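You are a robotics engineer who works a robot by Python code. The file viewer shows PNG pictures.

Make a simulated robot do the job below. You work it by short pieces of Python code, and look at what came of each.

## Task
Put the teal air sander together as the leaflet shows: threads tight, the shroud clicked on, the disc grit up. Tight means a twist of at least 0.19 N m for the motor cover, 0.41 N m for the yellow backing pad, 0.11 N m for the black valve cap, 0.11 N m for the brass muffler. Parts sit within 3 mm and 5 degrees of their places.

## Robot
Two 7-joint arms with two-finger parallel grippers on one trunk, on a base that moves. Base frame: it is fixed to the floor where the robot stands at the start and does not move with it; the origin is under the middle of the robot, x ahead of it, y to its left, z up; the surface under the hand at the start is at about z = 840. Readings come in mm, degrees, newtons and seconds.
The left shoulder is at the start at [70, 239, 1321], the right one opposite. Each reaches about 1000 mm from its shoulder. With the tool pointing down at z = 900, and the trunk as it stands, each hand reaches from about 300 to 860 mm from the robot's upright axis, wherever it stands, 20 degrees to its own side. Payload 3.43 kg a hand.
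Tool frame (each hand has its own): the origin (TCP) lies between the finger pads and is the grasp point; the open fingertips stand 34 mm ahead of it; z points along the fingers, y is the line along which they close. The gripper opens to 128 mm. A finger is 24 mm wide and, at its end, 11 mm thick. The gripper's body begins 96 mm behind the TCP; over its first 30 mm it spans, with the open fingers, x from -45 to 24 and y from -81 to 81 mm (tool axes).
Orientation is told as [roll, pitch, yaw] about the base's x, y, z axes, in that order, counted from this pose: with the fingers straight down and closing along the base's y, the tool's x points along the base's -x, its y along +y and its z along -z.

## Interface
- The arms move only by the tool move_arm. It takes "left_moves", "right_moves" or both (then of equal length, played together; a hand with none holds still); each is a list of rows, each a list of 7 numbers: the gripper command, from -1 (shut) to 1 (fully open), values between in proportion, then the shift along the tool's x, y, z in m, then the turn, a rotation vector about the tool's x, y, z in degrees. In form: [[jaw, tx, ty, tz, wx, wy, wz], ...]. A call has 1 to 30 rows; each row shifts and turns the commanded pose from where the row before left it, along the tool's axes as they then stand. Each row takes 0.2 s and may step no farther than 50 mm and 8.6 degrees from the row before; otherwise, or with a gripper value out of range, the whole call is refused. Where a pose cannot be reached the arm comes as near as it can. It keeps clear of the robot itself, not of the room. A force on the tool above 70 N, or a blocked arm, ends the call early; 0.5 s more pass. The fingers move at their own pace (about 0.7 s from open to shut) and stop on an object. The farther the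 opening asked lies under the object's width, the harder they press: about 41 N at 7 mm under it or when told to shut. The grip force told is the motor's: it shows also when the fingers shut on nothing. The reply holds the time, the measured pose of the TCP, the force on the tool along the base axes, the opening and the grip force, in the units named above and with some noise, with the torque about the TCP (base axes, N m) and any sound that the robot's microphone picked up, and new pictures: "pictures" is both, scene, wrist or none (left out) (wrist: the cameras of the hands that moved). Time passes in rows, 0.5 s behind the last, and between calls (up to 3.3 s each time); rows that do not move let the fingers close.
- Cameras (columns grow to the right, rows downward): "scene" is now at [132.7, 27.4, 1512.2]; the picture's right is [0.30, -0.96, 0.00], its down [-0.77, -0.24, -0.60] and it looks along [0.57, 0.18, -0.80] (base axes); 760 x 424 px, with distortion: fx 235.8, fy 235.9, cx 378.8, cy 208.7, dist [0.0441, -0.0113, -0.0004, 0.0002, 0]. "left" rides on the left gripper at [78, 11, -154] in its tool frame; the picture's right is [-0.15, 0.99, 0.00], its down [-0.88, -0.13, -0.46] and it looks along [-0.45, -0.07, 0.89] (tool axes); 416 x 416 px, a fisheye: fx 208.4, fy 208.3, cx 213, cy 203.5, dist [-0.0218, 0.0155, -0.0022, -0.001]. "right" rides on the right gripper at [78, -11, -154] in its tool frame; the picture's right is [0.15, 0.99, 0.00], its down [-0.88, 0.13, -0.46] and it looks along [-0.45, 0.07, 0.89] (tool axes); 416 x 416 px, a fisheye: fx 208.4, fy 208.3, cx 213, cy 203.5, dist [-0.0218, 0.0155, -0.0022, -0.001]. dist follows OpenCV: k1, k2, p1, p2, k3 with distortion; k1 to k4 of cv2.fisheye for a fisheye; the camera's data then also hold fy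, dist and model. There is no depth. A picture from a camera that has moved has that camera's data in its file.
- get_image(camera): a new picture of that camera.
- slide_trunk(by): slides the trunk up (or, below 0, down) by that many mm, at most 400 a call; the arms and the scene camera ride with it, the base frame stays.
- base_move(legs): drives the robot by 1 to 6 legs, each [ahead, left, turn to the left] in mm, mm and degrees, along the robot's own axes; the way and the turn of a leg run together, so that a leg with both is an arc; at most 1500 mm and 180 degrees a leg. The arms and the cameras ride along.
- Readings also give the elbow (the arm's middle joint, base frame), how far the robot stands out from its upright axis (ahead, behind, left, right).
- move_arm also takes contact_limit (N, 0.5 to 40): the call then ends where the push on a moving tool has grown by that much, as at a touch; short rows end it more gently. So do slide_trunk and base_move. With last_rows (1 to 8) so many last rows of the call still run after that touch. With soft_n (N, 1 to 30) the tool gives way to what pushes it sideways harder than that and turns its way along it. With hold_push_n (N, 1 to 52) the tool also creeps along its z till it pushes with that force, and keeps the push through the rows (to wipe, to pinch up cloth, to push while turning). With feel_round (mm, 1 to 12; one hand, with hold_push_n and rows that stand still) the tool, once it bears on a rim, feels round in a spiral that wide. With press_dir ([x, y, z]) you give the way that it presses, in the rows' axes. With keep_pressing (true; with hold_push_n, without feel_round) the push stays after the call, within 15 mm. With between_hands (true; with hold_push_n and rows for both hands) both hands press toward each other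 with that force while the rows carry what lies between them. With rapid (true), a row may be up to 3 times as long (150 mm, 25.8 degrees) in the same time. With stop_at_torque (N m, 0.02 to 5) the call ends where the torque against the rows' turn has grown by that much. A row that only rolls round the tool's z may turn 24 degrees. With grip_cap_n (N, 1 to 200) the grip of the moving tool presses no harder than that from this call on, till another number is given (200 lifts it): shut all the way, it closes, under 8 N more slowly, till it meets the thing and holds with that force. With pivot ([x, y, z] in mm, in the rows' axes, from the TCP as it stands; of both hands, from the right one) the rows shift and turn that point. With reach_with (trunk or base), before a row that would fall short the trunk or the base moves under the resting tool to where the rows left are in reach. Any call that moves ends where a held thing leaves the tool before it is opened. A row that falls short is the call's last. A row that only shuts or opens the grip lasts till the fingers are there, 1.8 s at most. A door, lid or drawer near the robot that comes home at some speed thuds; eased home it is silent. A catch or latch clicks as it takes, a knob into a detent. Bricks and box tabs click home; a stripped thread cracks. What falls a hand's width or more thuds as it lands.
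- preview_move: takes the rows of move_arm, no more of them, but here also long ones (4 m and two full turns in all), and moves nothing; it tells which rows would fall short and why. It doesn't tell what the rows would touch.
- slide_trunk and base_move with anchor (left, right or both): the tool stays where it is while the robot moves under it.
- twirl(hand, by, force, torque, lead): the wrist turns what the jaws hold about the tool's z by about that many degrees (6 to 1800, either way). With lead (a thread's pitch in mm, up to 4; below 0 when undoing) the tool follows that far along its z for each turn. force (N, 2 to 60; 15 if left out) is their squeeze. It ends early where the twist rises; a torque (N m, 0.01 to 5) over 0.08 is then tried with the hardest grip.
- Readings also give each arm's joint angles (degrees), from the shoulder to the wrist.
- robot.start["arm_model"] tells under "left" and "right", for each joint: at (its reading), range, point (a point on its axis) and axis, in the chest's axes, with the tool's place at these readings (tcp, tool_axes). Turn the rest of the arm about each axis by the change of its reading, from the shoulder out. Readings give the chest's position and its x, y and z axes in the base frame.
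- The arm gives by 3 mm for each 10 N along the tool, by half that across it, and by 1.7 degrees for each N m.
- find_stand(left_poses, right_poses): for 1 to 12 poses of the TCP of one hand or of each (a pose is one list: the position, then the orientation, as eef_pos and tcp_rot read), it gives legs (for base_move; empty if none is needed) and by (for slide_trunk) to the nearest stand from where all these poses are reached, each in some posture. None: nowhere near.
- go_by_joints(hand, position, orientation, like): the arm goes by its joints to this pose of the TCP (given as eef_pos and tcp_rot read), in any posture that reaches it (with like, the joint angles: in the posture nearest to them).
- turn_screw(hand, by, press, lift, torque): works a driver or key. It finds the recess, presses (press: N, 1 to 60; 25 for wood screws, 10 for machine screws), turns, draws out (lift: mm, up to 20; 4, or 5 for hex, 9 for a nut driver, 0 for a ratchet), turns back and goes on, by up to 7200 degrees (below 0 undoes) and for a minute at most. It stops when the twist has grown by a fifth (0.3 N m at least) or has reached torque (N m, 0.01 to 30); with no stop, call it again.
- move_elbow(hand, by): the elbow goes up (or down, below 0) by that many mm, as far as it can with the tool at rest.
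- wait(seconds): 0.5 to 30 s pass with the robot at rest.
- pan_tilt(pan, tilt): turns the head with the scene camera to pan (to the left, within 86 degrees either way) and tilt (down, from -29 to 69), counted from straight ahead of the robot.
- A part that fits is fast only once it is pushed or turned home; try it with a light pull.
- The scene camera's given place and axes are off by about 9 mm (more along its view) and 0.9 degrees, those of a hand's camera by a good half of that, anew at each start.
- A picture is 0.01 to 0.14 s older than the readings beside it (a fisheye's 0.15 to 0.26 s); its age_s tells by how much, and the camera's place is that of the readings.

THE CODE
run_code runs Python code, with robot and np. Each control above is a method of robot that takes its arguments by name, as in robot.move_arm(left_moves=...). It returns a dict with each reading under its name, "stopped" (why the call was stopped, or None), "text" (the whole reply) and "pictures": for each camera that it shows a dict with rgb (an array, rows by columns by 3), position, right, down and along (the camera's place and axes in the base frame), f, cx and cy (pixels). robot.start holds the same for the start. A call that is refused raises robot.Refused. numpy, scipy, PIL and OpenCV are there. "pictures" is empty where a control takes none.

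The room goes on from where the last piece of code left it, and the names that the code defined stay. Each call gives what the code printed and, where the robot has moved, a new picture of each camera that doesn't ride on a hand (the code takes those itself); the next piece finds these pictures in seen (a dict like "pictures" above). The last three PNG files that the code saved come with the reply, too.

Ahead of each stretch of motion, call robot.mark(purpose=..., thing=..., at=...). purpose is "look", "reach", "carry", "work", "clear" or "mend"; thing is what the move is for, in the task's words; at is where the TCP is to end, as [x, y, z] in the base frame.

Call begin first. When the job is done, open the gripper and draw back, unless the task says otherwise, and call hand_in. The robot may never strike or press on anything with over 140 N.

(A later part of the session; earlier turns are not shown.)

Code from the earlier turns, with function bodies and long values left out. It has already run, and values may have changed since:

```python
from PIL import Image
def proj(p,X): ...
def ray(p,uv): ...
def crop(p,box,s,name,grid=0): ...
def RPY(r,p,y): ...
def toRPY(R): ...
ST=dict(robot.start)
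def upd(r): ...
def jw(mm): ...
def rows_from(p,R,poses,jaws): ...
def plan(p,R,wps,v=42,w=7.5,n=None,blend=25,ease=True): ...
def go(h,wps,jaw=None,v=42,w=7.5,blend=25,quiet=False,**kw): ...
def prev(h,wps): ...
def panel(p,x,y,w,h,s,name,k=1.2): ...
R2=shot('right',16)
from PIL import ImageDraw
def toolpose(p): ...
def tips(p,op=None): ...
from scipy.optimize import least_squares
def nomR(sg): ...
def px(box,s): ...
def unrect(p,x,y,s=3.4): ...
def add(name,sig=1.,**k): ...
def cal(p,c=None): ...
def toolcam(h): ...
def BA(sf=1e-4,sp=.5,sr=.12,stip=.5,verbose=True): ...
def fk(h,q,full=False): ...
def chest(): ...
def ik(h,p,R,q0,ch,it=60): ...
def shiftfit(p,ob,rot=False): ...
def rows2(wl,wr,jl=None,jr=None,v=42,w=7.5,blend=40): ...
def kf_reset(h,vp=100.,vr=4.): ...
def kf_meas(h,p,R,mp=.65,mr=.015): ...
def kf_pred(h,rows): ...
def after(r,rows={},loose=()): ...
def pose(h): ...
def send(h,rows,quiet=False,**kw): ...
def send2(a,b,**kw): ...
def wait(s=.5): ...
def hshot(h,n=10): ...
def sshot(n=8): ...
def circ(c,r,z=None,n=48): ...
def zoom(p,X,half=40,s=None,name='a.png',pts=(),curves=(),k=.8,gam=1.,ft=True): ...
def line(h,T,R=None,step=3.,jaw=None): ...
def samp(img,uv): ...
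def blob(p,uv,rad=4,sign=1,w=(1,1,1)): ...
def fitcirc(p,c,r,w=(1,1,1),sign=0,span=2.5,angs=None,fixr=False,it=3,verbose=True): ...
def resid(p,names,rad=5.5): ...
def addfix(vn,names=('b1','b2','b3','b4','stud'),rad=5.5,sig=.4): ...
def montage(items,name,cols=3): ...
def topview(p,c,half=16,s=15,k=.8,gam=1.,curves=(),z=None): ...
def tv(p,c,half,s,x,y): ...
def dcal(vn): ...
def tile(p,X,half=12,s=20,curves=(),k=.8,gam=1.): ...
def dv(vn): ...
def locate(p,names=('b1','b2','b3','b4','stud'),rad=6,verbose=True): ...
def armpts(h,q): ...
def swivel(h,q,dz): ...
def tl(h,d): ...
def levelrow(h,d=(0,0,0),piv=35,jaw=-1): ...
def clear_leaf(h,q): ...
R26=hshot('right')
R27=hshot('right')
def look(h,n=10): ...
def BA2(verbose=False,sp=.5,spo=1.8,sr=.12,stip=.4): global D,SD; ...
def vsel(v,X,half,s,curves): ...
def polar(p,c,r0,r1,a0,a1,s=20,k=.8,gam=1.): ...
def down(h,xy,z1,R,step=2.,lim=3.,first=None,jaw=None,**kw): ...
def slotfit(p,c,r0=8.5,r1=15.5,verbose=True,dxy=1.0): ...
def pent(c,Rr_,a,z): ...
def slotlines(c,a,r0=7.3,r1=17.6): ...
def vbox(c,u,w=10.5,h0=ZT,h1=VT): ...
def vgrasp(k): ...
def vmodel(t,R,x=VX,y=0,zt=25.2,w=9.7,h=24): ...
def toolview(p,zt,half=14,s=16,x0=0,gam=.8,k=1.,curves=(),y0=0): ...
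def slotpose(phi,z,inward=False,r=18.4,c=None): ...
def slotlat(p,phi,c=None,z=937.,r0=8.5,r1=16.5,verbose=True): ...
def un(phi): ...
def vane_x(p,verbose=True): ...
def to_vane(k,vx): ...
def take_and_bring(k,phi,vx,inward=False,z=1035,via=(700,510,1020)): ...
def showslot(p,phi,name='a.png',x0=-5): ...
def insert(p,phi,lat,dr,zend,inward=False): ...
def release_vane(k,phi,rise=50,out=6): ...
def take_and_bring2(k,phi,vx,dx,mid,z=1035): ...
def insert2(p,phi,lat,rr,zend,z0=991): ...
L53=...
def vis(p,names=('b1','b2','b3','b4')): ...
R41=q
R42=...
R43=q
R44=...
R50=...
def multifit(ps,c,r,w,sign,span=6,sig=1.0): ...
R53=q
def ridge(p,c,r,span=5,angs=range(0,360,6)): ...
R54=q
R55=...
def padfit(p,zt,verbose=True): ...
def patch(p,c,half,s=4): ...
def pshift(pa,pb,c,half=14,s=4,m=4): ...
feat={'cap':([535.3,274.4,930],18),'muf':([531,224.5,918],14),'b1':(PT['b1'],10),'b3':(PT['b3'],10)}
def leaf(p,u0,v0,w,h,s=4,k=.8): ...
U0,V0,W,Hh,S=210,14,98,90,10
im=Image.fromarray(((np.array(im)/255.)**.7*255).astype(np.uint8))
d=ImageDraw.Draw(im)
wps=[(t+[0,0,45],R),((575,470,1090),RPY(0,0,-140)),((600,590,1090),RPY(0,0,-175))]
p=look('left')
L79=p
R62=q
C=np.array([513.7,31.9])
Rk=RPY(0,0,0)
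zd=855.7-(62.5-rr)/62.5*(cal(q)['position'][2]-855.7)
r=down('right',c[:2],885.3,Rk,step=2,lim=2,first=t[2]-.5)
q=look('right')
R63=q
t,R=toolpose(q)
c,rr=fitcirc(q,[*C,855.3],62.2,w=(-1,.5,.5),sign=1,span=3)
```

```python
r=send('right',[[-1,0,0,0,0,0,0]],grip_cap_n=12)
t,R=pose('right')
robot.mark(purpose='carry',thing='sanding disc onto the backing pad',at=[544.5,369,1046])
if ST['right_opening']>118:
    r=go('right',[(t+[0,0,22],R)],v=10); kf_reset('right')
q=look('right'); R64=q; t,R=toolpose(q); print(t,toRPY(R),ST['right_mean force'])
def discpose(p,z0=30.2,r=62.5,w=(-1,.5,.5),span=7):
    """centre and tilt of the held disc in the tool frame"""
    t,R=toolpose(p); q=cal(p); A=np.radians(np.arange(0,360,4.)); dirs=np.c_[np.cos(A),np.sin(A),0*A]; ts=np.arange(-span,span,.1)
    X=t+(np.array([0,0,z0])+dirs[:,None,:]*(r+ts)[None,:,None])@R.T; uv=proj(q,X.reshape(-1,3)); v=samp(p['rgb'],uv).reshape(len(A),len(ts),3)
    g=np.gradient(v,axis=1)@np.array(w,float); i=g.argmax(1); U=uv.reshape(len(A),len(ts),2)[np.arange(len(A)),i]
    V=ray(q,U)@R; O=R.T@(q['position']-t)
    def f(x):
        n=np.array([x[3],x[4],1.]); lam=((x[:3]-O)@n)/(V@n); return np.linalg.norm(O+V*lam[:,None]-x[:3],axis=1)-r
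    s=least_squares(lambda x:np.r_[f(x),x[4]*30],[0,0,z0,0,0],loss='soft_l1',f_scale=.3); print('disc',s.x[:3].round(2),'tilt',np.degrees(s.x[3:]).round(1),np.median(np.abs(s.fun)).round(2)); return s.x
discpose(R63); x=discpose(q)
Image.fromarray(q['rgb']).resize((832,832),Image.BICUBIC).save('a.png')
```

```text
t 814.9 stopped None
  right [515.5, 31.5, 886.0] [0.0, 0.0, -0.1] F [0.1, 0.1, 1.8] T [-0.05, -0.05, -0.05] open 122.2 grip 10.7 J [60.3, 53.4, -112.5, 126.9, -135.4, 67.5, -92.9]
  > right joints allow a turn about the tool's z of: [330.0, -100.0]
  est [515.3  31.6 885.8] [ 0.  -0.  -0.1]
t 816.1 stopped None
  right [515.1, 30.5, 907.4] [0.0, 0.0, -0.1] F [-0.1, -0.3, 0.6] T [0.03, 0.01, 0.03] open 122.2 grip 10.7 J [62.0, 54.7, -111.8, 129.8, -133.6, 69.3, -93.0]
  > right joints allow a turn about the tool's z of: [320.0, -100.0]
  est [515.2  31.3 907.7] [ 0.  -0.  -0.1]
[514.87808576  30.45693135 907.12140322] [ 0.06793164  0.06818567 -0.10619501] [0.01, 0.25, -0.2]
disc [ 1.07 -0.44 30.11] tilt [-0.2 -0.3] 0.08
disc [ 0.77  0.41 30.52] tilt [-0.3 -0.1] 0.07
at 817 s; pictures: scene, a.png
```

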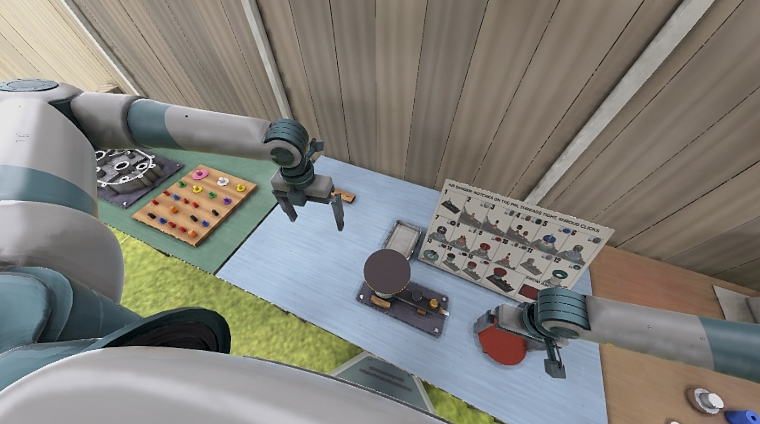

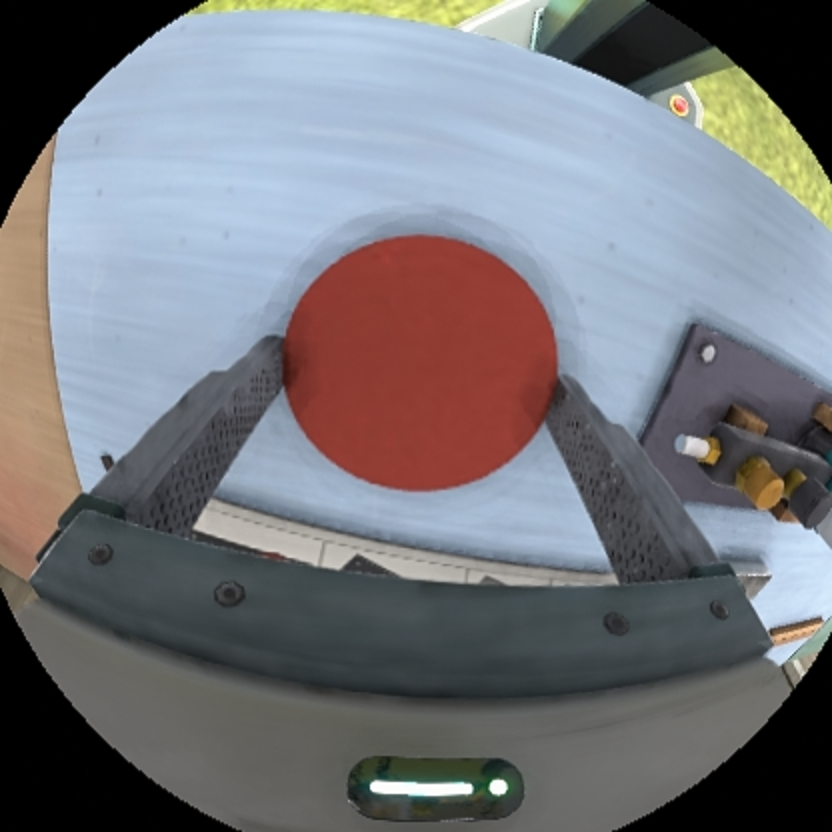

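```python
t,R=pose('right'); DB=np.array([.8,.4,30.5]); Tk=np.array([544.6,368.9,0])-Rk@DB
wps=[((540,60,985),Rk),((560,205,1068),Rk),(Tk+[0,0,1037],Rk),(Tk+[0,0,1023],Rk)]
r=prev('right',wps)
if 'every row' in r['text']:
    r=go('right',wps,blend=22,v=30); kf_reset('right')
    q=look('right'); R65=q; t,R=toolpose(q); print(t,toRPY(R),t+R@DB,ST['right_mean force'])
    x=discpose(q,w=(-1,1,0),span=3)
    Image.fromarray(q['rgb']).resize((832,832),Image.BICUBIC).save('a.png')
    p=hshot('left'); L80=p; crop(p,(300,140,400,240),9,'b.png')
    for nm,pa in(('R44',R44),('R55',R55)): print(nm,{k:pshift(pa,q,c,h).round(2).tolist() for k,(c,h) in feat.items()})
```

```text
every row is in reach
t 820.4 stopped None
  right [547.3, 370.2, 1053.5] [-0.1, -0.2, -0.4] F [0.1, -0.2, -0.7] T [-0.03, -0.03, 0.0] open 122.2 grip 11.1 J [75.1, 5.3, -98.1, 117.9, -107.9, 89.0, -65.7]
  > right joints allow a turn about the tool's z of: [250.0, -110.0]
  est [ 546.9  369.9 1053.5] [-0.1 -0.1 -0.3]
[ 546.93526233  370.57136812 1051.76326892] [-0.01726435 -0.21768681 -0.24602574] [ 546.25283292  370.96511179 1021.26033044] [-0.21, -0.21, -0.04]
disc [ 0.88  0.25 30.58] tilt [-0.5 -0. ] 0.12
R44 {'cap': [0.2, -1.62, 0.59], 'muf': [0.22, -0.78, 0.92], 'b1': [-0.66, -0.12, 0.9], 'b3': [-0.24, -1.31, 0.86]}
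R55 {'cap': [0.85, -2.41, 0.54], 'muf': [0.35, -1.57, 0.91], 'b1': [-0.21, 0.0, 0.88], 'b3': [0.46, 0.17, 0.98]}
at 821 s; pictures: scene, a.png, b.png
```

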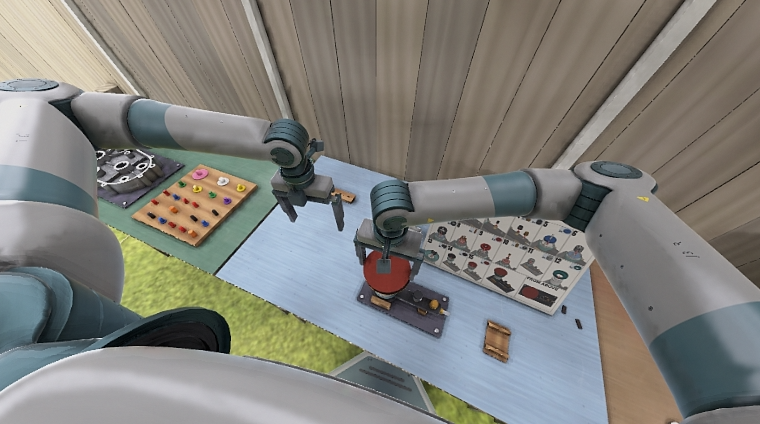

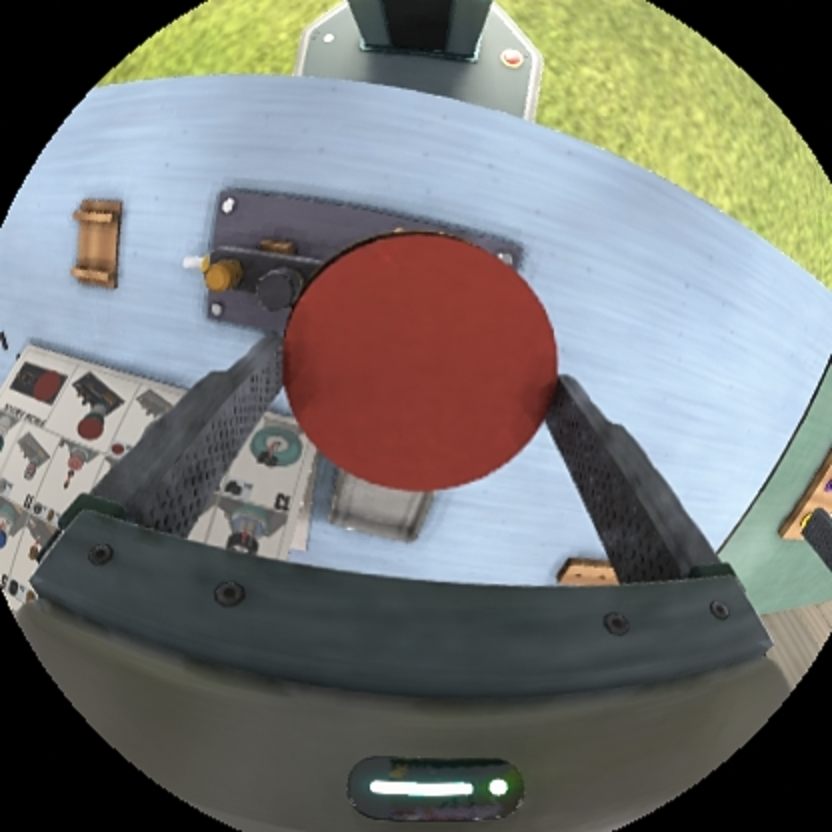

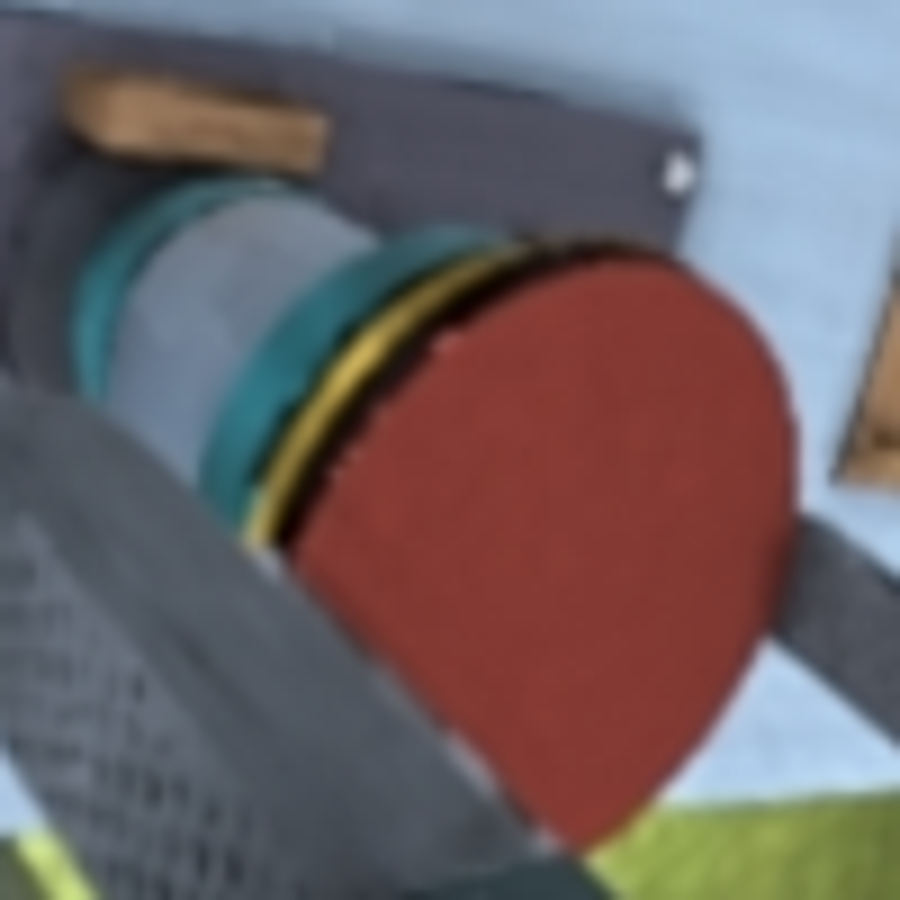

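```python
q=R65; t,R=toolpose(q); D=t+R@[.88,.25,30.58]; print(D)
polar(q,[D[0],D[1],D[2]],56,72,130,290,s=9,gam=.6).save('a.png')
c1,_=fitcirc(L79,[544.5,369,1012.2],62,w=(0,.3,1),sign=1,span=4,angs=range(-150,20,4),fixr=True)
c2,_=fitcirc(L80,[546,371,D[2]],62.5,w=(-1,1,0),sign=1,span=4,angs=list(range(-75,110,4))+list(range(-150,-105,4)),fixr=True)
print('left camera: pad minus disc',(c1-c2).round(2))
```

```text
[ 546.17249381  370.81543129 1021.18007227]
circle [ 545.17  370.02 1012.2 ] r 62 n 43 mad 0.16
circle [ 544.74  370.08 1021.18] r 62.5 n 51 mad 0.25
left camera: pad minus disc [ 0.43 -0.06 -8.98]
at 821 s; pictures: a.png
```

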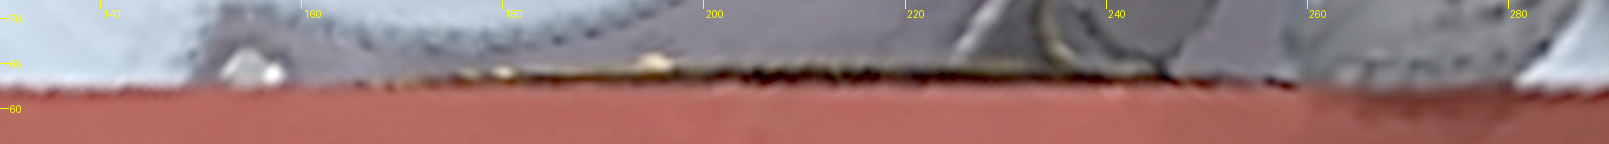

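```python
rows=[[-1,*tl('right',[-.35,-1.4,-1.2]),0,0,0]]+[[-1,0,0,.0012,0,0,0]]*8
r=send('right',rows,contact_limit=2.5); kf_reset('right')
q=look('right'); R66=q; t,R=toolpose(q); x=discpose(q,w=(-1,1,0),span=3); D=t+R@x[:3]; print(t,D,ST['right_mean force'])
polar(q,D,56,72,130,290,s=9,gam=.6).save('a.png')
p=hshot('left'); L81=p; crop(p,(300,140,400,240),9,'b.png')
c2,_=fitcirc(p,[545,369,D[2]],62.5,w=(-1,1,0),sign=1,span=4,angs=list(range(-75,110,4))+list(range(-150,-105,4)),fixr=True)
c1,_=fitcirc(L79,[544.5,369,1012.2],62,w=(0,.3,1),sign=1,span=4,angs=range(-150,20,4),fixr=True); print((c1-c2).round(2))
```

```text
t 822.9 stopped stopped in row 7 (right hand): the force on the tool changed by as much as was asked; the commanded pose now lies on the row's line, as far along as the tool got
  right [546.4, 368.4, 1046.2] [0.0, -0.2, -0.3] F [0.3, -0.6, 0.0] T [-0.03, 0.02, -0.01] open 122.2 grip 11.1 J [74.6, 5.6, -98.7, 118.1, -108.7, 88.6, -65.8]
  > right joints allow a turn about the tool's z of: [250.0, -110.0]
  > stopped in row 7 (right hand): the force on the tool changed by as much as was asked; the commanded pose now lies on the row's line, as far along as the tool got
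  est [ 546.4  368.4 1046.2] [-0.  -0.2 -0.3]
disc [ 0.95  0.29 30.93] tilt [-1. -0.] 0.13
[ 545.55179333  368.50839362 1046.36266941] [ 544.70101923  368.77755578 1015.42887826] [-0.24, -0.12, 0.06]
circle [ 543.77  367.57 1015.43] r 62.5 n 51 mad 0.33
circle [ 545.17  370.02 1012.2 ] r 62 n 43 mad 0.16
[ 1.4   2.45 -3.23]
at 823 s; pictures: scene, a.png, b.png
```

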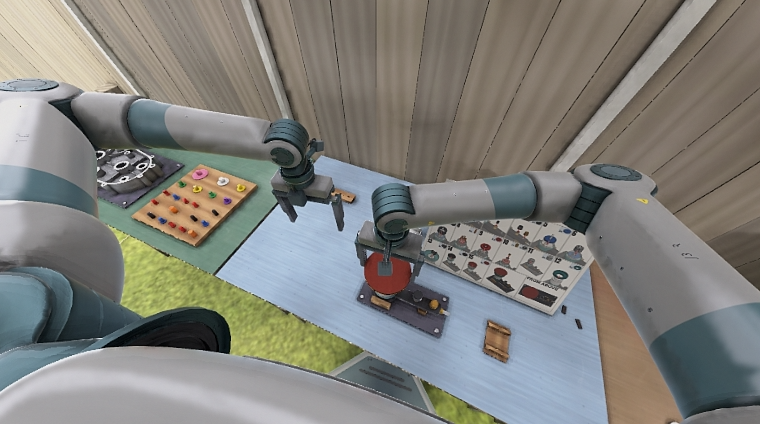

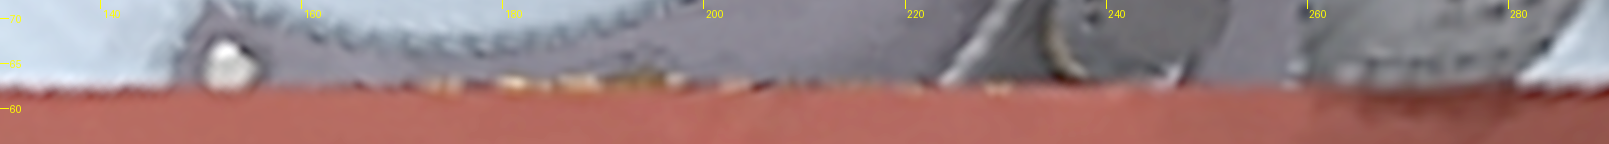

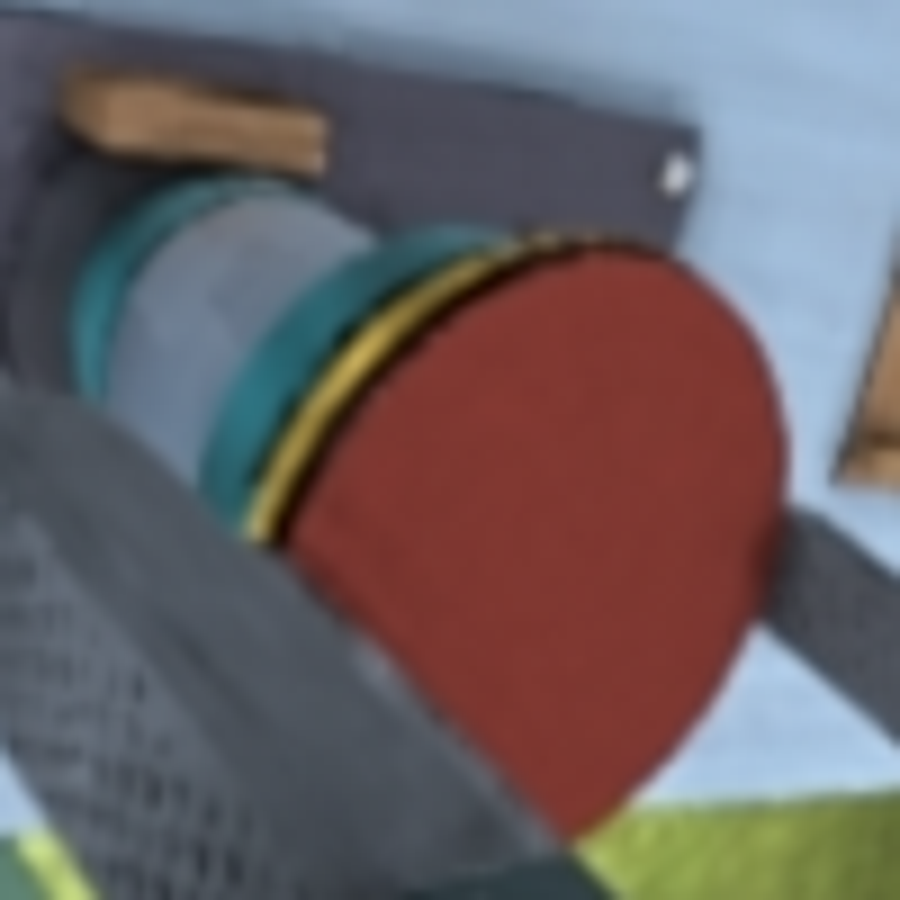

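```python
t,R=pose('right')
r=send('right',[[-1,0,0,.0009,0,0,0],[-1,0,0,0,0,0,0],[1,0,0,0,0,0,0]]); print([l for l in r['text'].split('\n') if 'heard' in l])
robot.mark(purpose='clear',thing='sanding disc',at=list(t+[0,0,16]))
r=go('right',[(t+[0,0,16],R)],v=8); kf_reset('right')
q=look('right'); R67=q; t,R=toolpose(q); x=discpose(q,z0=t[2]-1012.5,w=(-1,1,0),span=4); D=t+R@x[:3]; print(t,D)
polar(q,D,56,72,0,360,s=4,gam=.6).save('a.png')
p=hshot('left'); L82=p; crop(p,(300,140,400,240),9,'b.png')
for z in(1012.2,1013.7):
    c2,_=fitcirc(p,[545,369,z],62.5,w=(-1,1,0),sign=1,span=4,angs=list(range(-75,110,4))+list(range(-150,-105,4)),fixr=True); print((c1-c2).round(2))
Image.fromarray(q['rgb']).resize((832,832),Image.BICUBIC).save('c.png')
```

```text
t 824.7 stopped None
  right [546.2, 368.1, 1047.0] [-0.1, -0.2, -0.4] F [0.2, -0.4, 0.2] T [0.01, 0.02, -0.01] open 128.1 grip 0.0 J [74.6, 5.6, -98.7, 118.0, -108.7, 88.6, -65.8]
  > right joints allow a turn about the tool's z of: [250.0, -110.0]
  est [ 545.8  368.4 1046. ] [-0.1 -0.2 -0.3]
[]
t 825.8 stopped None
  right [545.4, 368.1, 1062.3] [-0.1, -0.2, -0.4] F [0.2, 0.9, 0.2] T [-0.01, -0.04, 0.01] open 128.1 grip 0.1 J [75.9, 5.5, -97.4, 119.0, -106.9, 89.4, -65.2]
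  > right joints allow a turn about the tool's z of: [250.0, -110.0]
  est [ 545.5  368.4 1062.3] [-0.1 -0.2 -0.3]
disc [ 0.55  0.82 50.51] tilt [-0.2 -0.1] 0.1
[ 544.61425691  367.9368224  1061.86853467] [ 544.20451958  368.69582958 1011.35432367]
circle [ 544.14  369.5  1012.2 ] r 62.5 n 47 mad 0.27
[1.03 0.51 0.  ]
circle [ 544.88  371.57 1013.7 ] r 62.5 n 42 mad 0.3
[ 0.3  -1.55 -1.5 ]
at 826 s; pictures: scene, a.png, b.png, c.png
```

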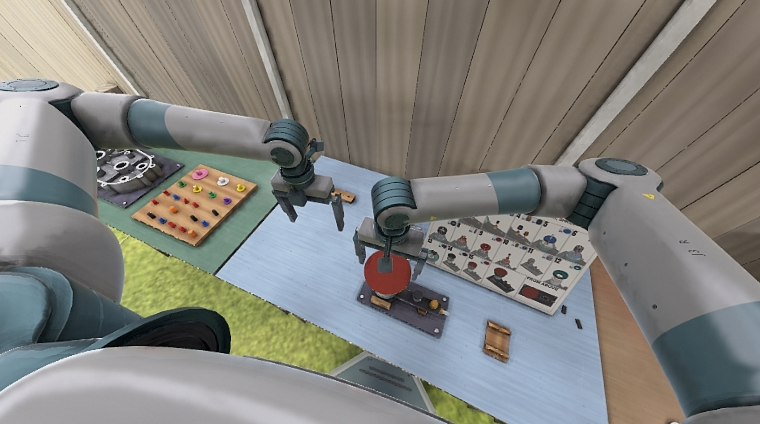

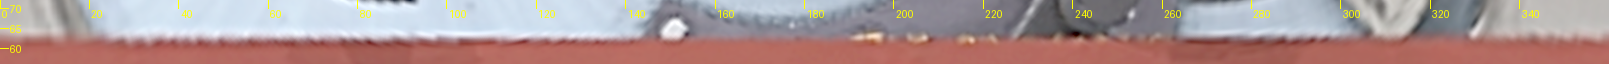

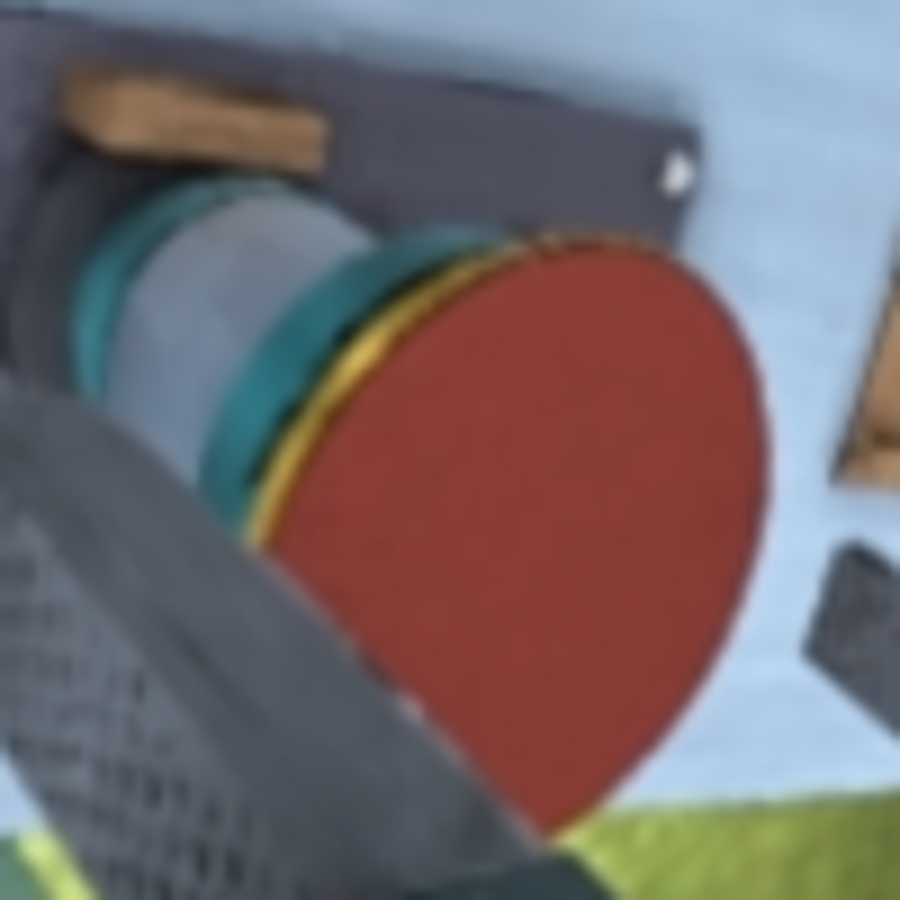

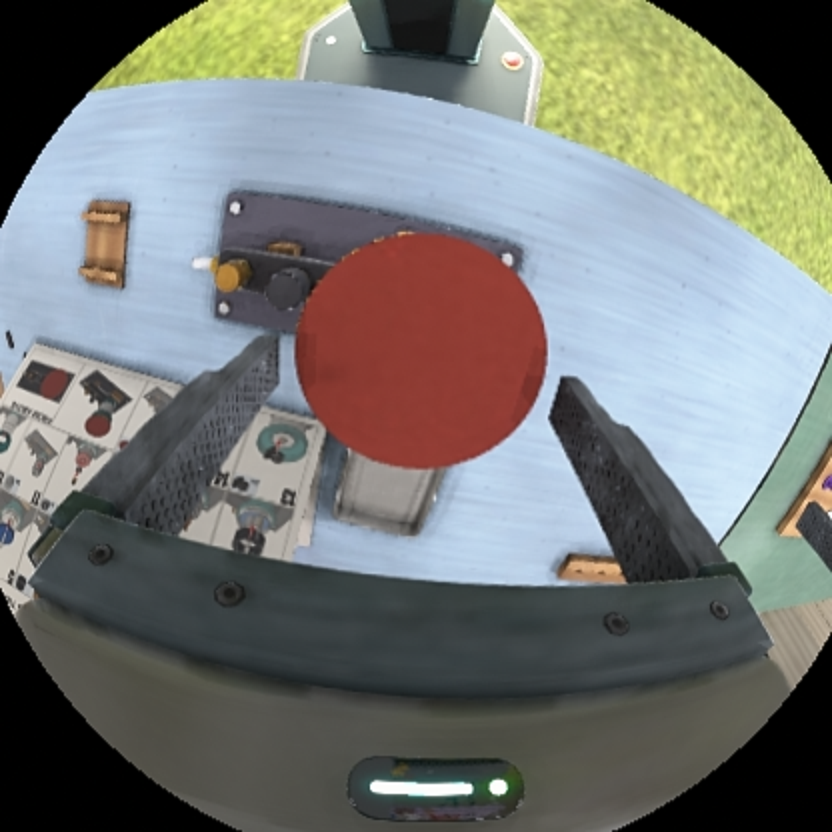

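```python
t,R=pose('right')
robot.mark(purpose='work',thing='press the sanding disc onto the pad',at=[t[0],t[1],1045.5])
j=jw(40)
r=send('right',[[j,0,0,.004,0,0,0]]*3+[[j,0,0,.002,0,0,0],[j,0,0,0,0,0,0]],quiet=True); print(ST['right_opening'],r['stopped'])
r=send('right',[[j,0,0,0,0,0,0]]*8,hold_push_n=16); print(ST['right_mean force'],[l for l in r['text'].split('\n') if 'heard' in l or 'push' in l])
```

```text
107.0 None
t 830.1 stopped None
  right [545.5, 368.4, 1048.0] [0.0, 0.0, -0.2] F [-1.6, -1.4, 18.3] T [-0.04, 0.03, -0.02] open 82.7 grip 3.1 J [74.7, 5.7, -98.5, 117.8, -108.3, 88.5, -66.3]
  > right joints allow a turn about the tool's z of: [250.0, -110.0]
  est [ 545.5  368.4 1048. ] [ 0.   0.  -0.2]
[-0.17, -0.85, 14.94] []
at 830 s; pictures: scene
```

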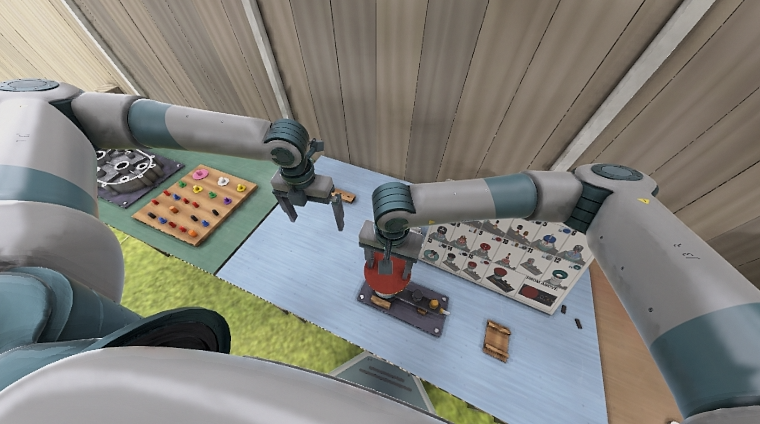

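```python
t,R=pose('right'); j=jw(ST['right_opening'])
robot.mark(purpose='clear',thing='sanding disc',at=[590,130,1090])
r=send('right',[[j,0,0,-.008,0,0,0],[j,0,0,-.012,0,0,0],[1,0,0,-.014,0,0,0],[1,0,0,-.008,0,0,0]],grip_cap_n=200); kf_reset('right')
q=look('right'); R68=q; t,R=toolpose(q); x=discpose(q,z0=t[2]-1012,w=(-1,1,0),span=4); D=t+R@x[:3]; print(t,D)
polar(q,D,56,72,0,360,s=4,gam=.6).save('a.png')
p=hshot('left'); L83=p; crop(p,(300,140,400,240),9,'b.png')
for z in(1012.2,1013.2):
    c2,_=fitcirc(p,[545,369,z],62.5,w=(-1,1,0),sign=1,span=4,angs=list(range(-75,110,4))+list(range(-150,-105,4)),fixr=True); print((c1-c2).round(2))
```

```text
t 831.6 stopped None
  right [546.6, 369.4, 1083.4] [-0.1, 0.1, -0.1] F [-0.5, 0.5, 0.0] T [0.0, 0.02, 0.03] open 128.0 grip 0.1 J [77.6, 5.5, -95.6, 119.6, -104.1, 90.4, -65.1]
  > right joints allow a turn about the tool's z of: [240.0, -110.0]
  est [ 546.1  368.9 1086.5] [-0.1  0.1 -0.1]
disc [ 1.45  0.74 71.68] tilt [-0.3 -0.2] 0.11
[ 545.85713794  369.06939078 1082.51296929] [ 544.22686231  369.68741328 1010.83245255]
circle [ 543.94  369.49 1012.2 ] r 62.5 n 47 mad 0.32
[1.23 0.53 0.  ]
circle [ 544.4   370.71 1013.2 ] r 62.5 n 45 mad 0.36
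[ 0.77 -0.7  -1.  ]
at 832 s; pictures: scene, a.png, b.png
```

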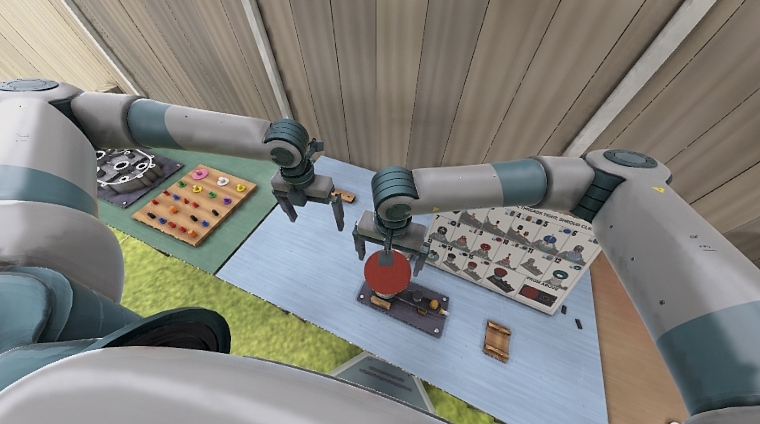

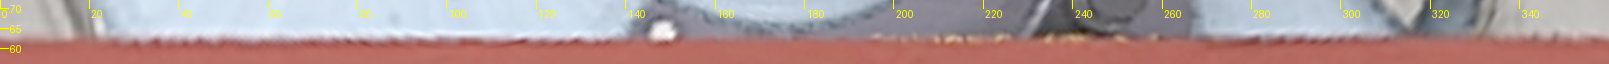

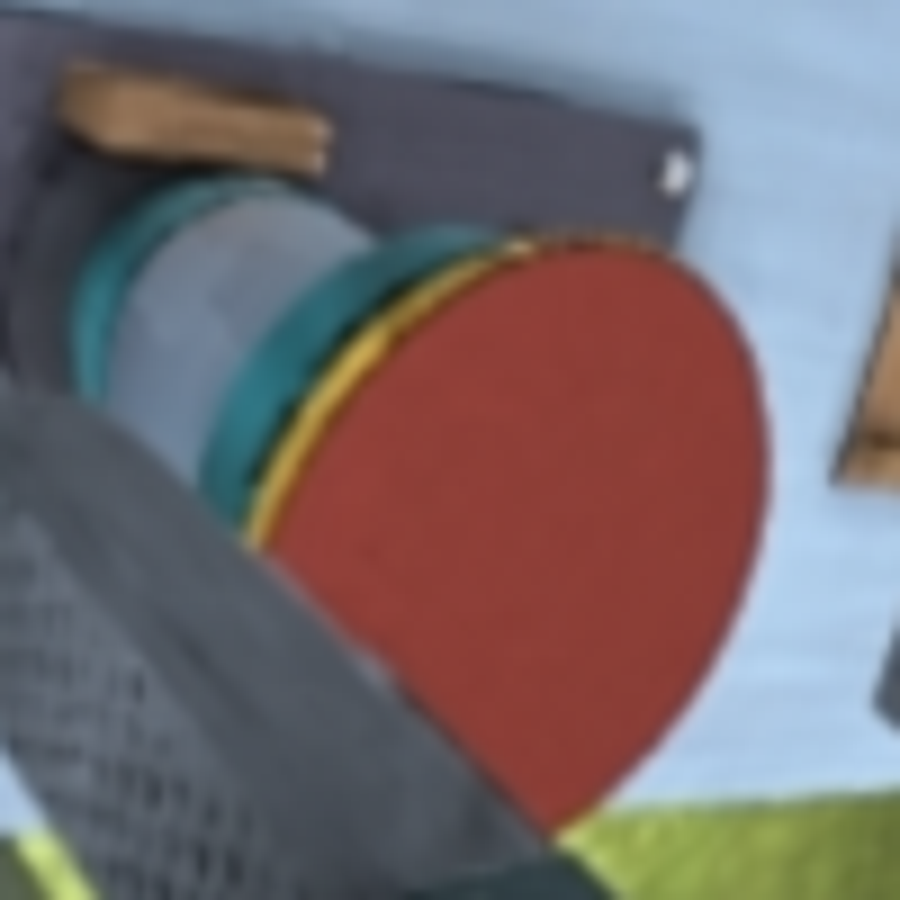

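```python
t,R=pose('right')
wps=[((575,260,1092),R),((590,120,1090),R)]
r=prev('right',wps)
if 'every row' in r['text']: r=go('right',wps,jaw=1)
q=look('right'); Image.fromarray(q['rgb']).resize((832,832),Image.BICUBIC).save('a.png')
s=sshot(); crop(s,(200,140,640,424),3,'b.png')
print(ST['left_opening'],ST['right_opening'],ST['left_mean force'],ST['right_mean force'])
```

```text
every row is in reach
t 834.2 stopped None
  right [590.2, 120.2, 1092.1] [0.1, 0.1, -0.1] F [0.3, -0.3, -0.3] T [0.01, -0.01, 0.03] open 128.0 grip 0.1 J [80.3, 43.7, -96.4, 134.2, -104.3, 85.5, -88.5]
  > right joints allow a turn about the tool's z of: [270.0, -80.0]
  est [ 590.2  120.2 1091.6] [ 0.   0.1 -0.1]
127.8 128.0 [0.08, 0.02, 0.12] [0.06, 0.11, 0.05]
at 835 s; pictures: scene, a.png, b.png
```

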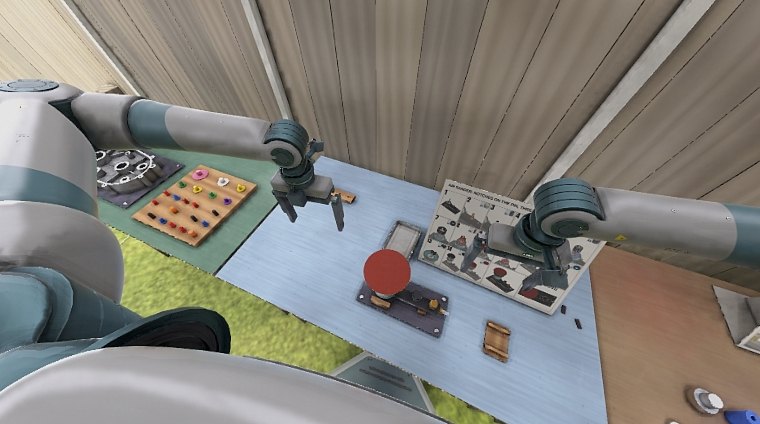

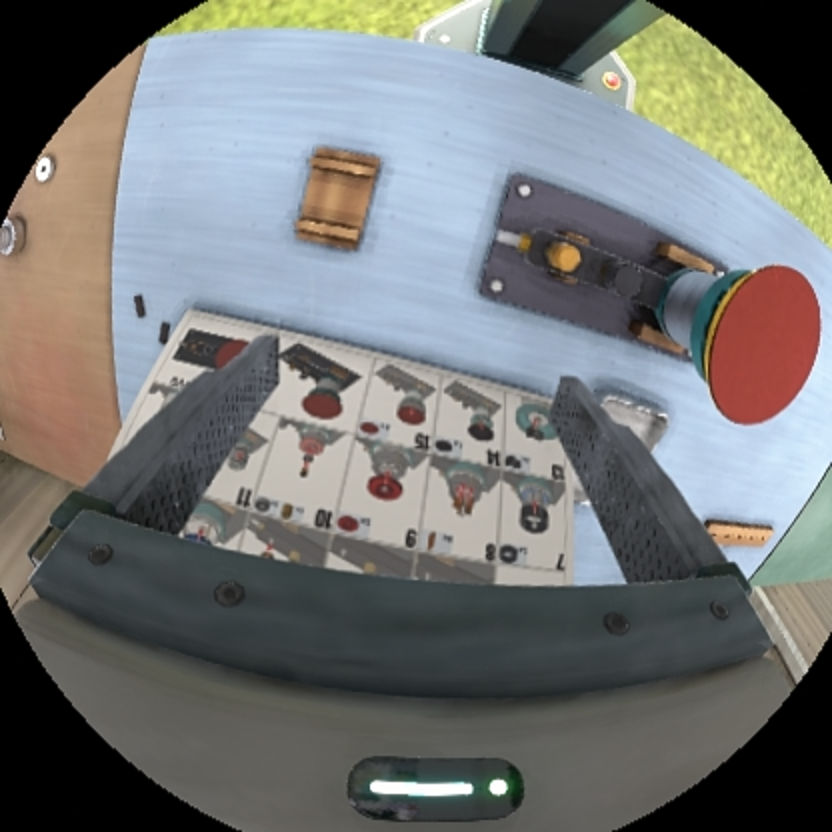

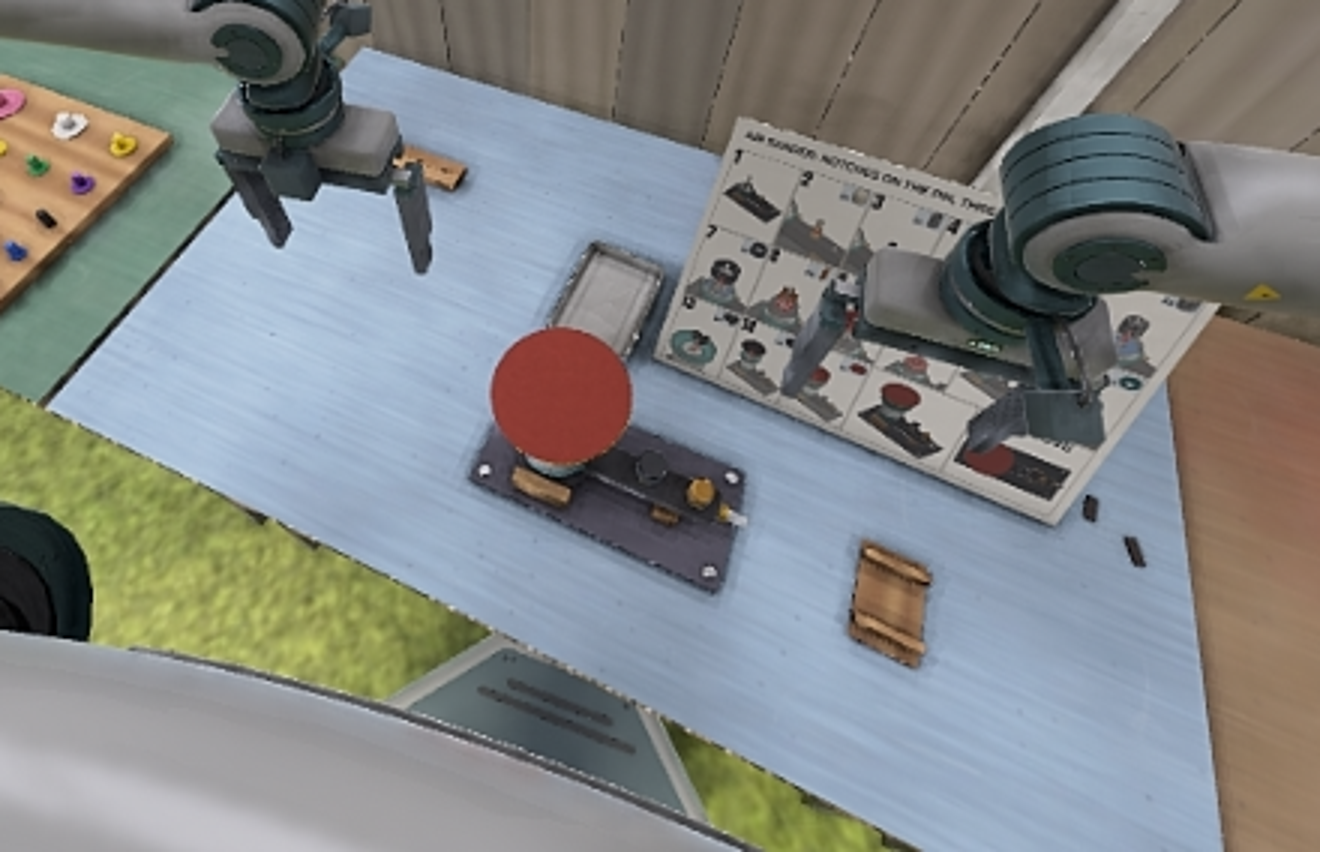

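Request:
hand_in()

```text
Handed in.
```

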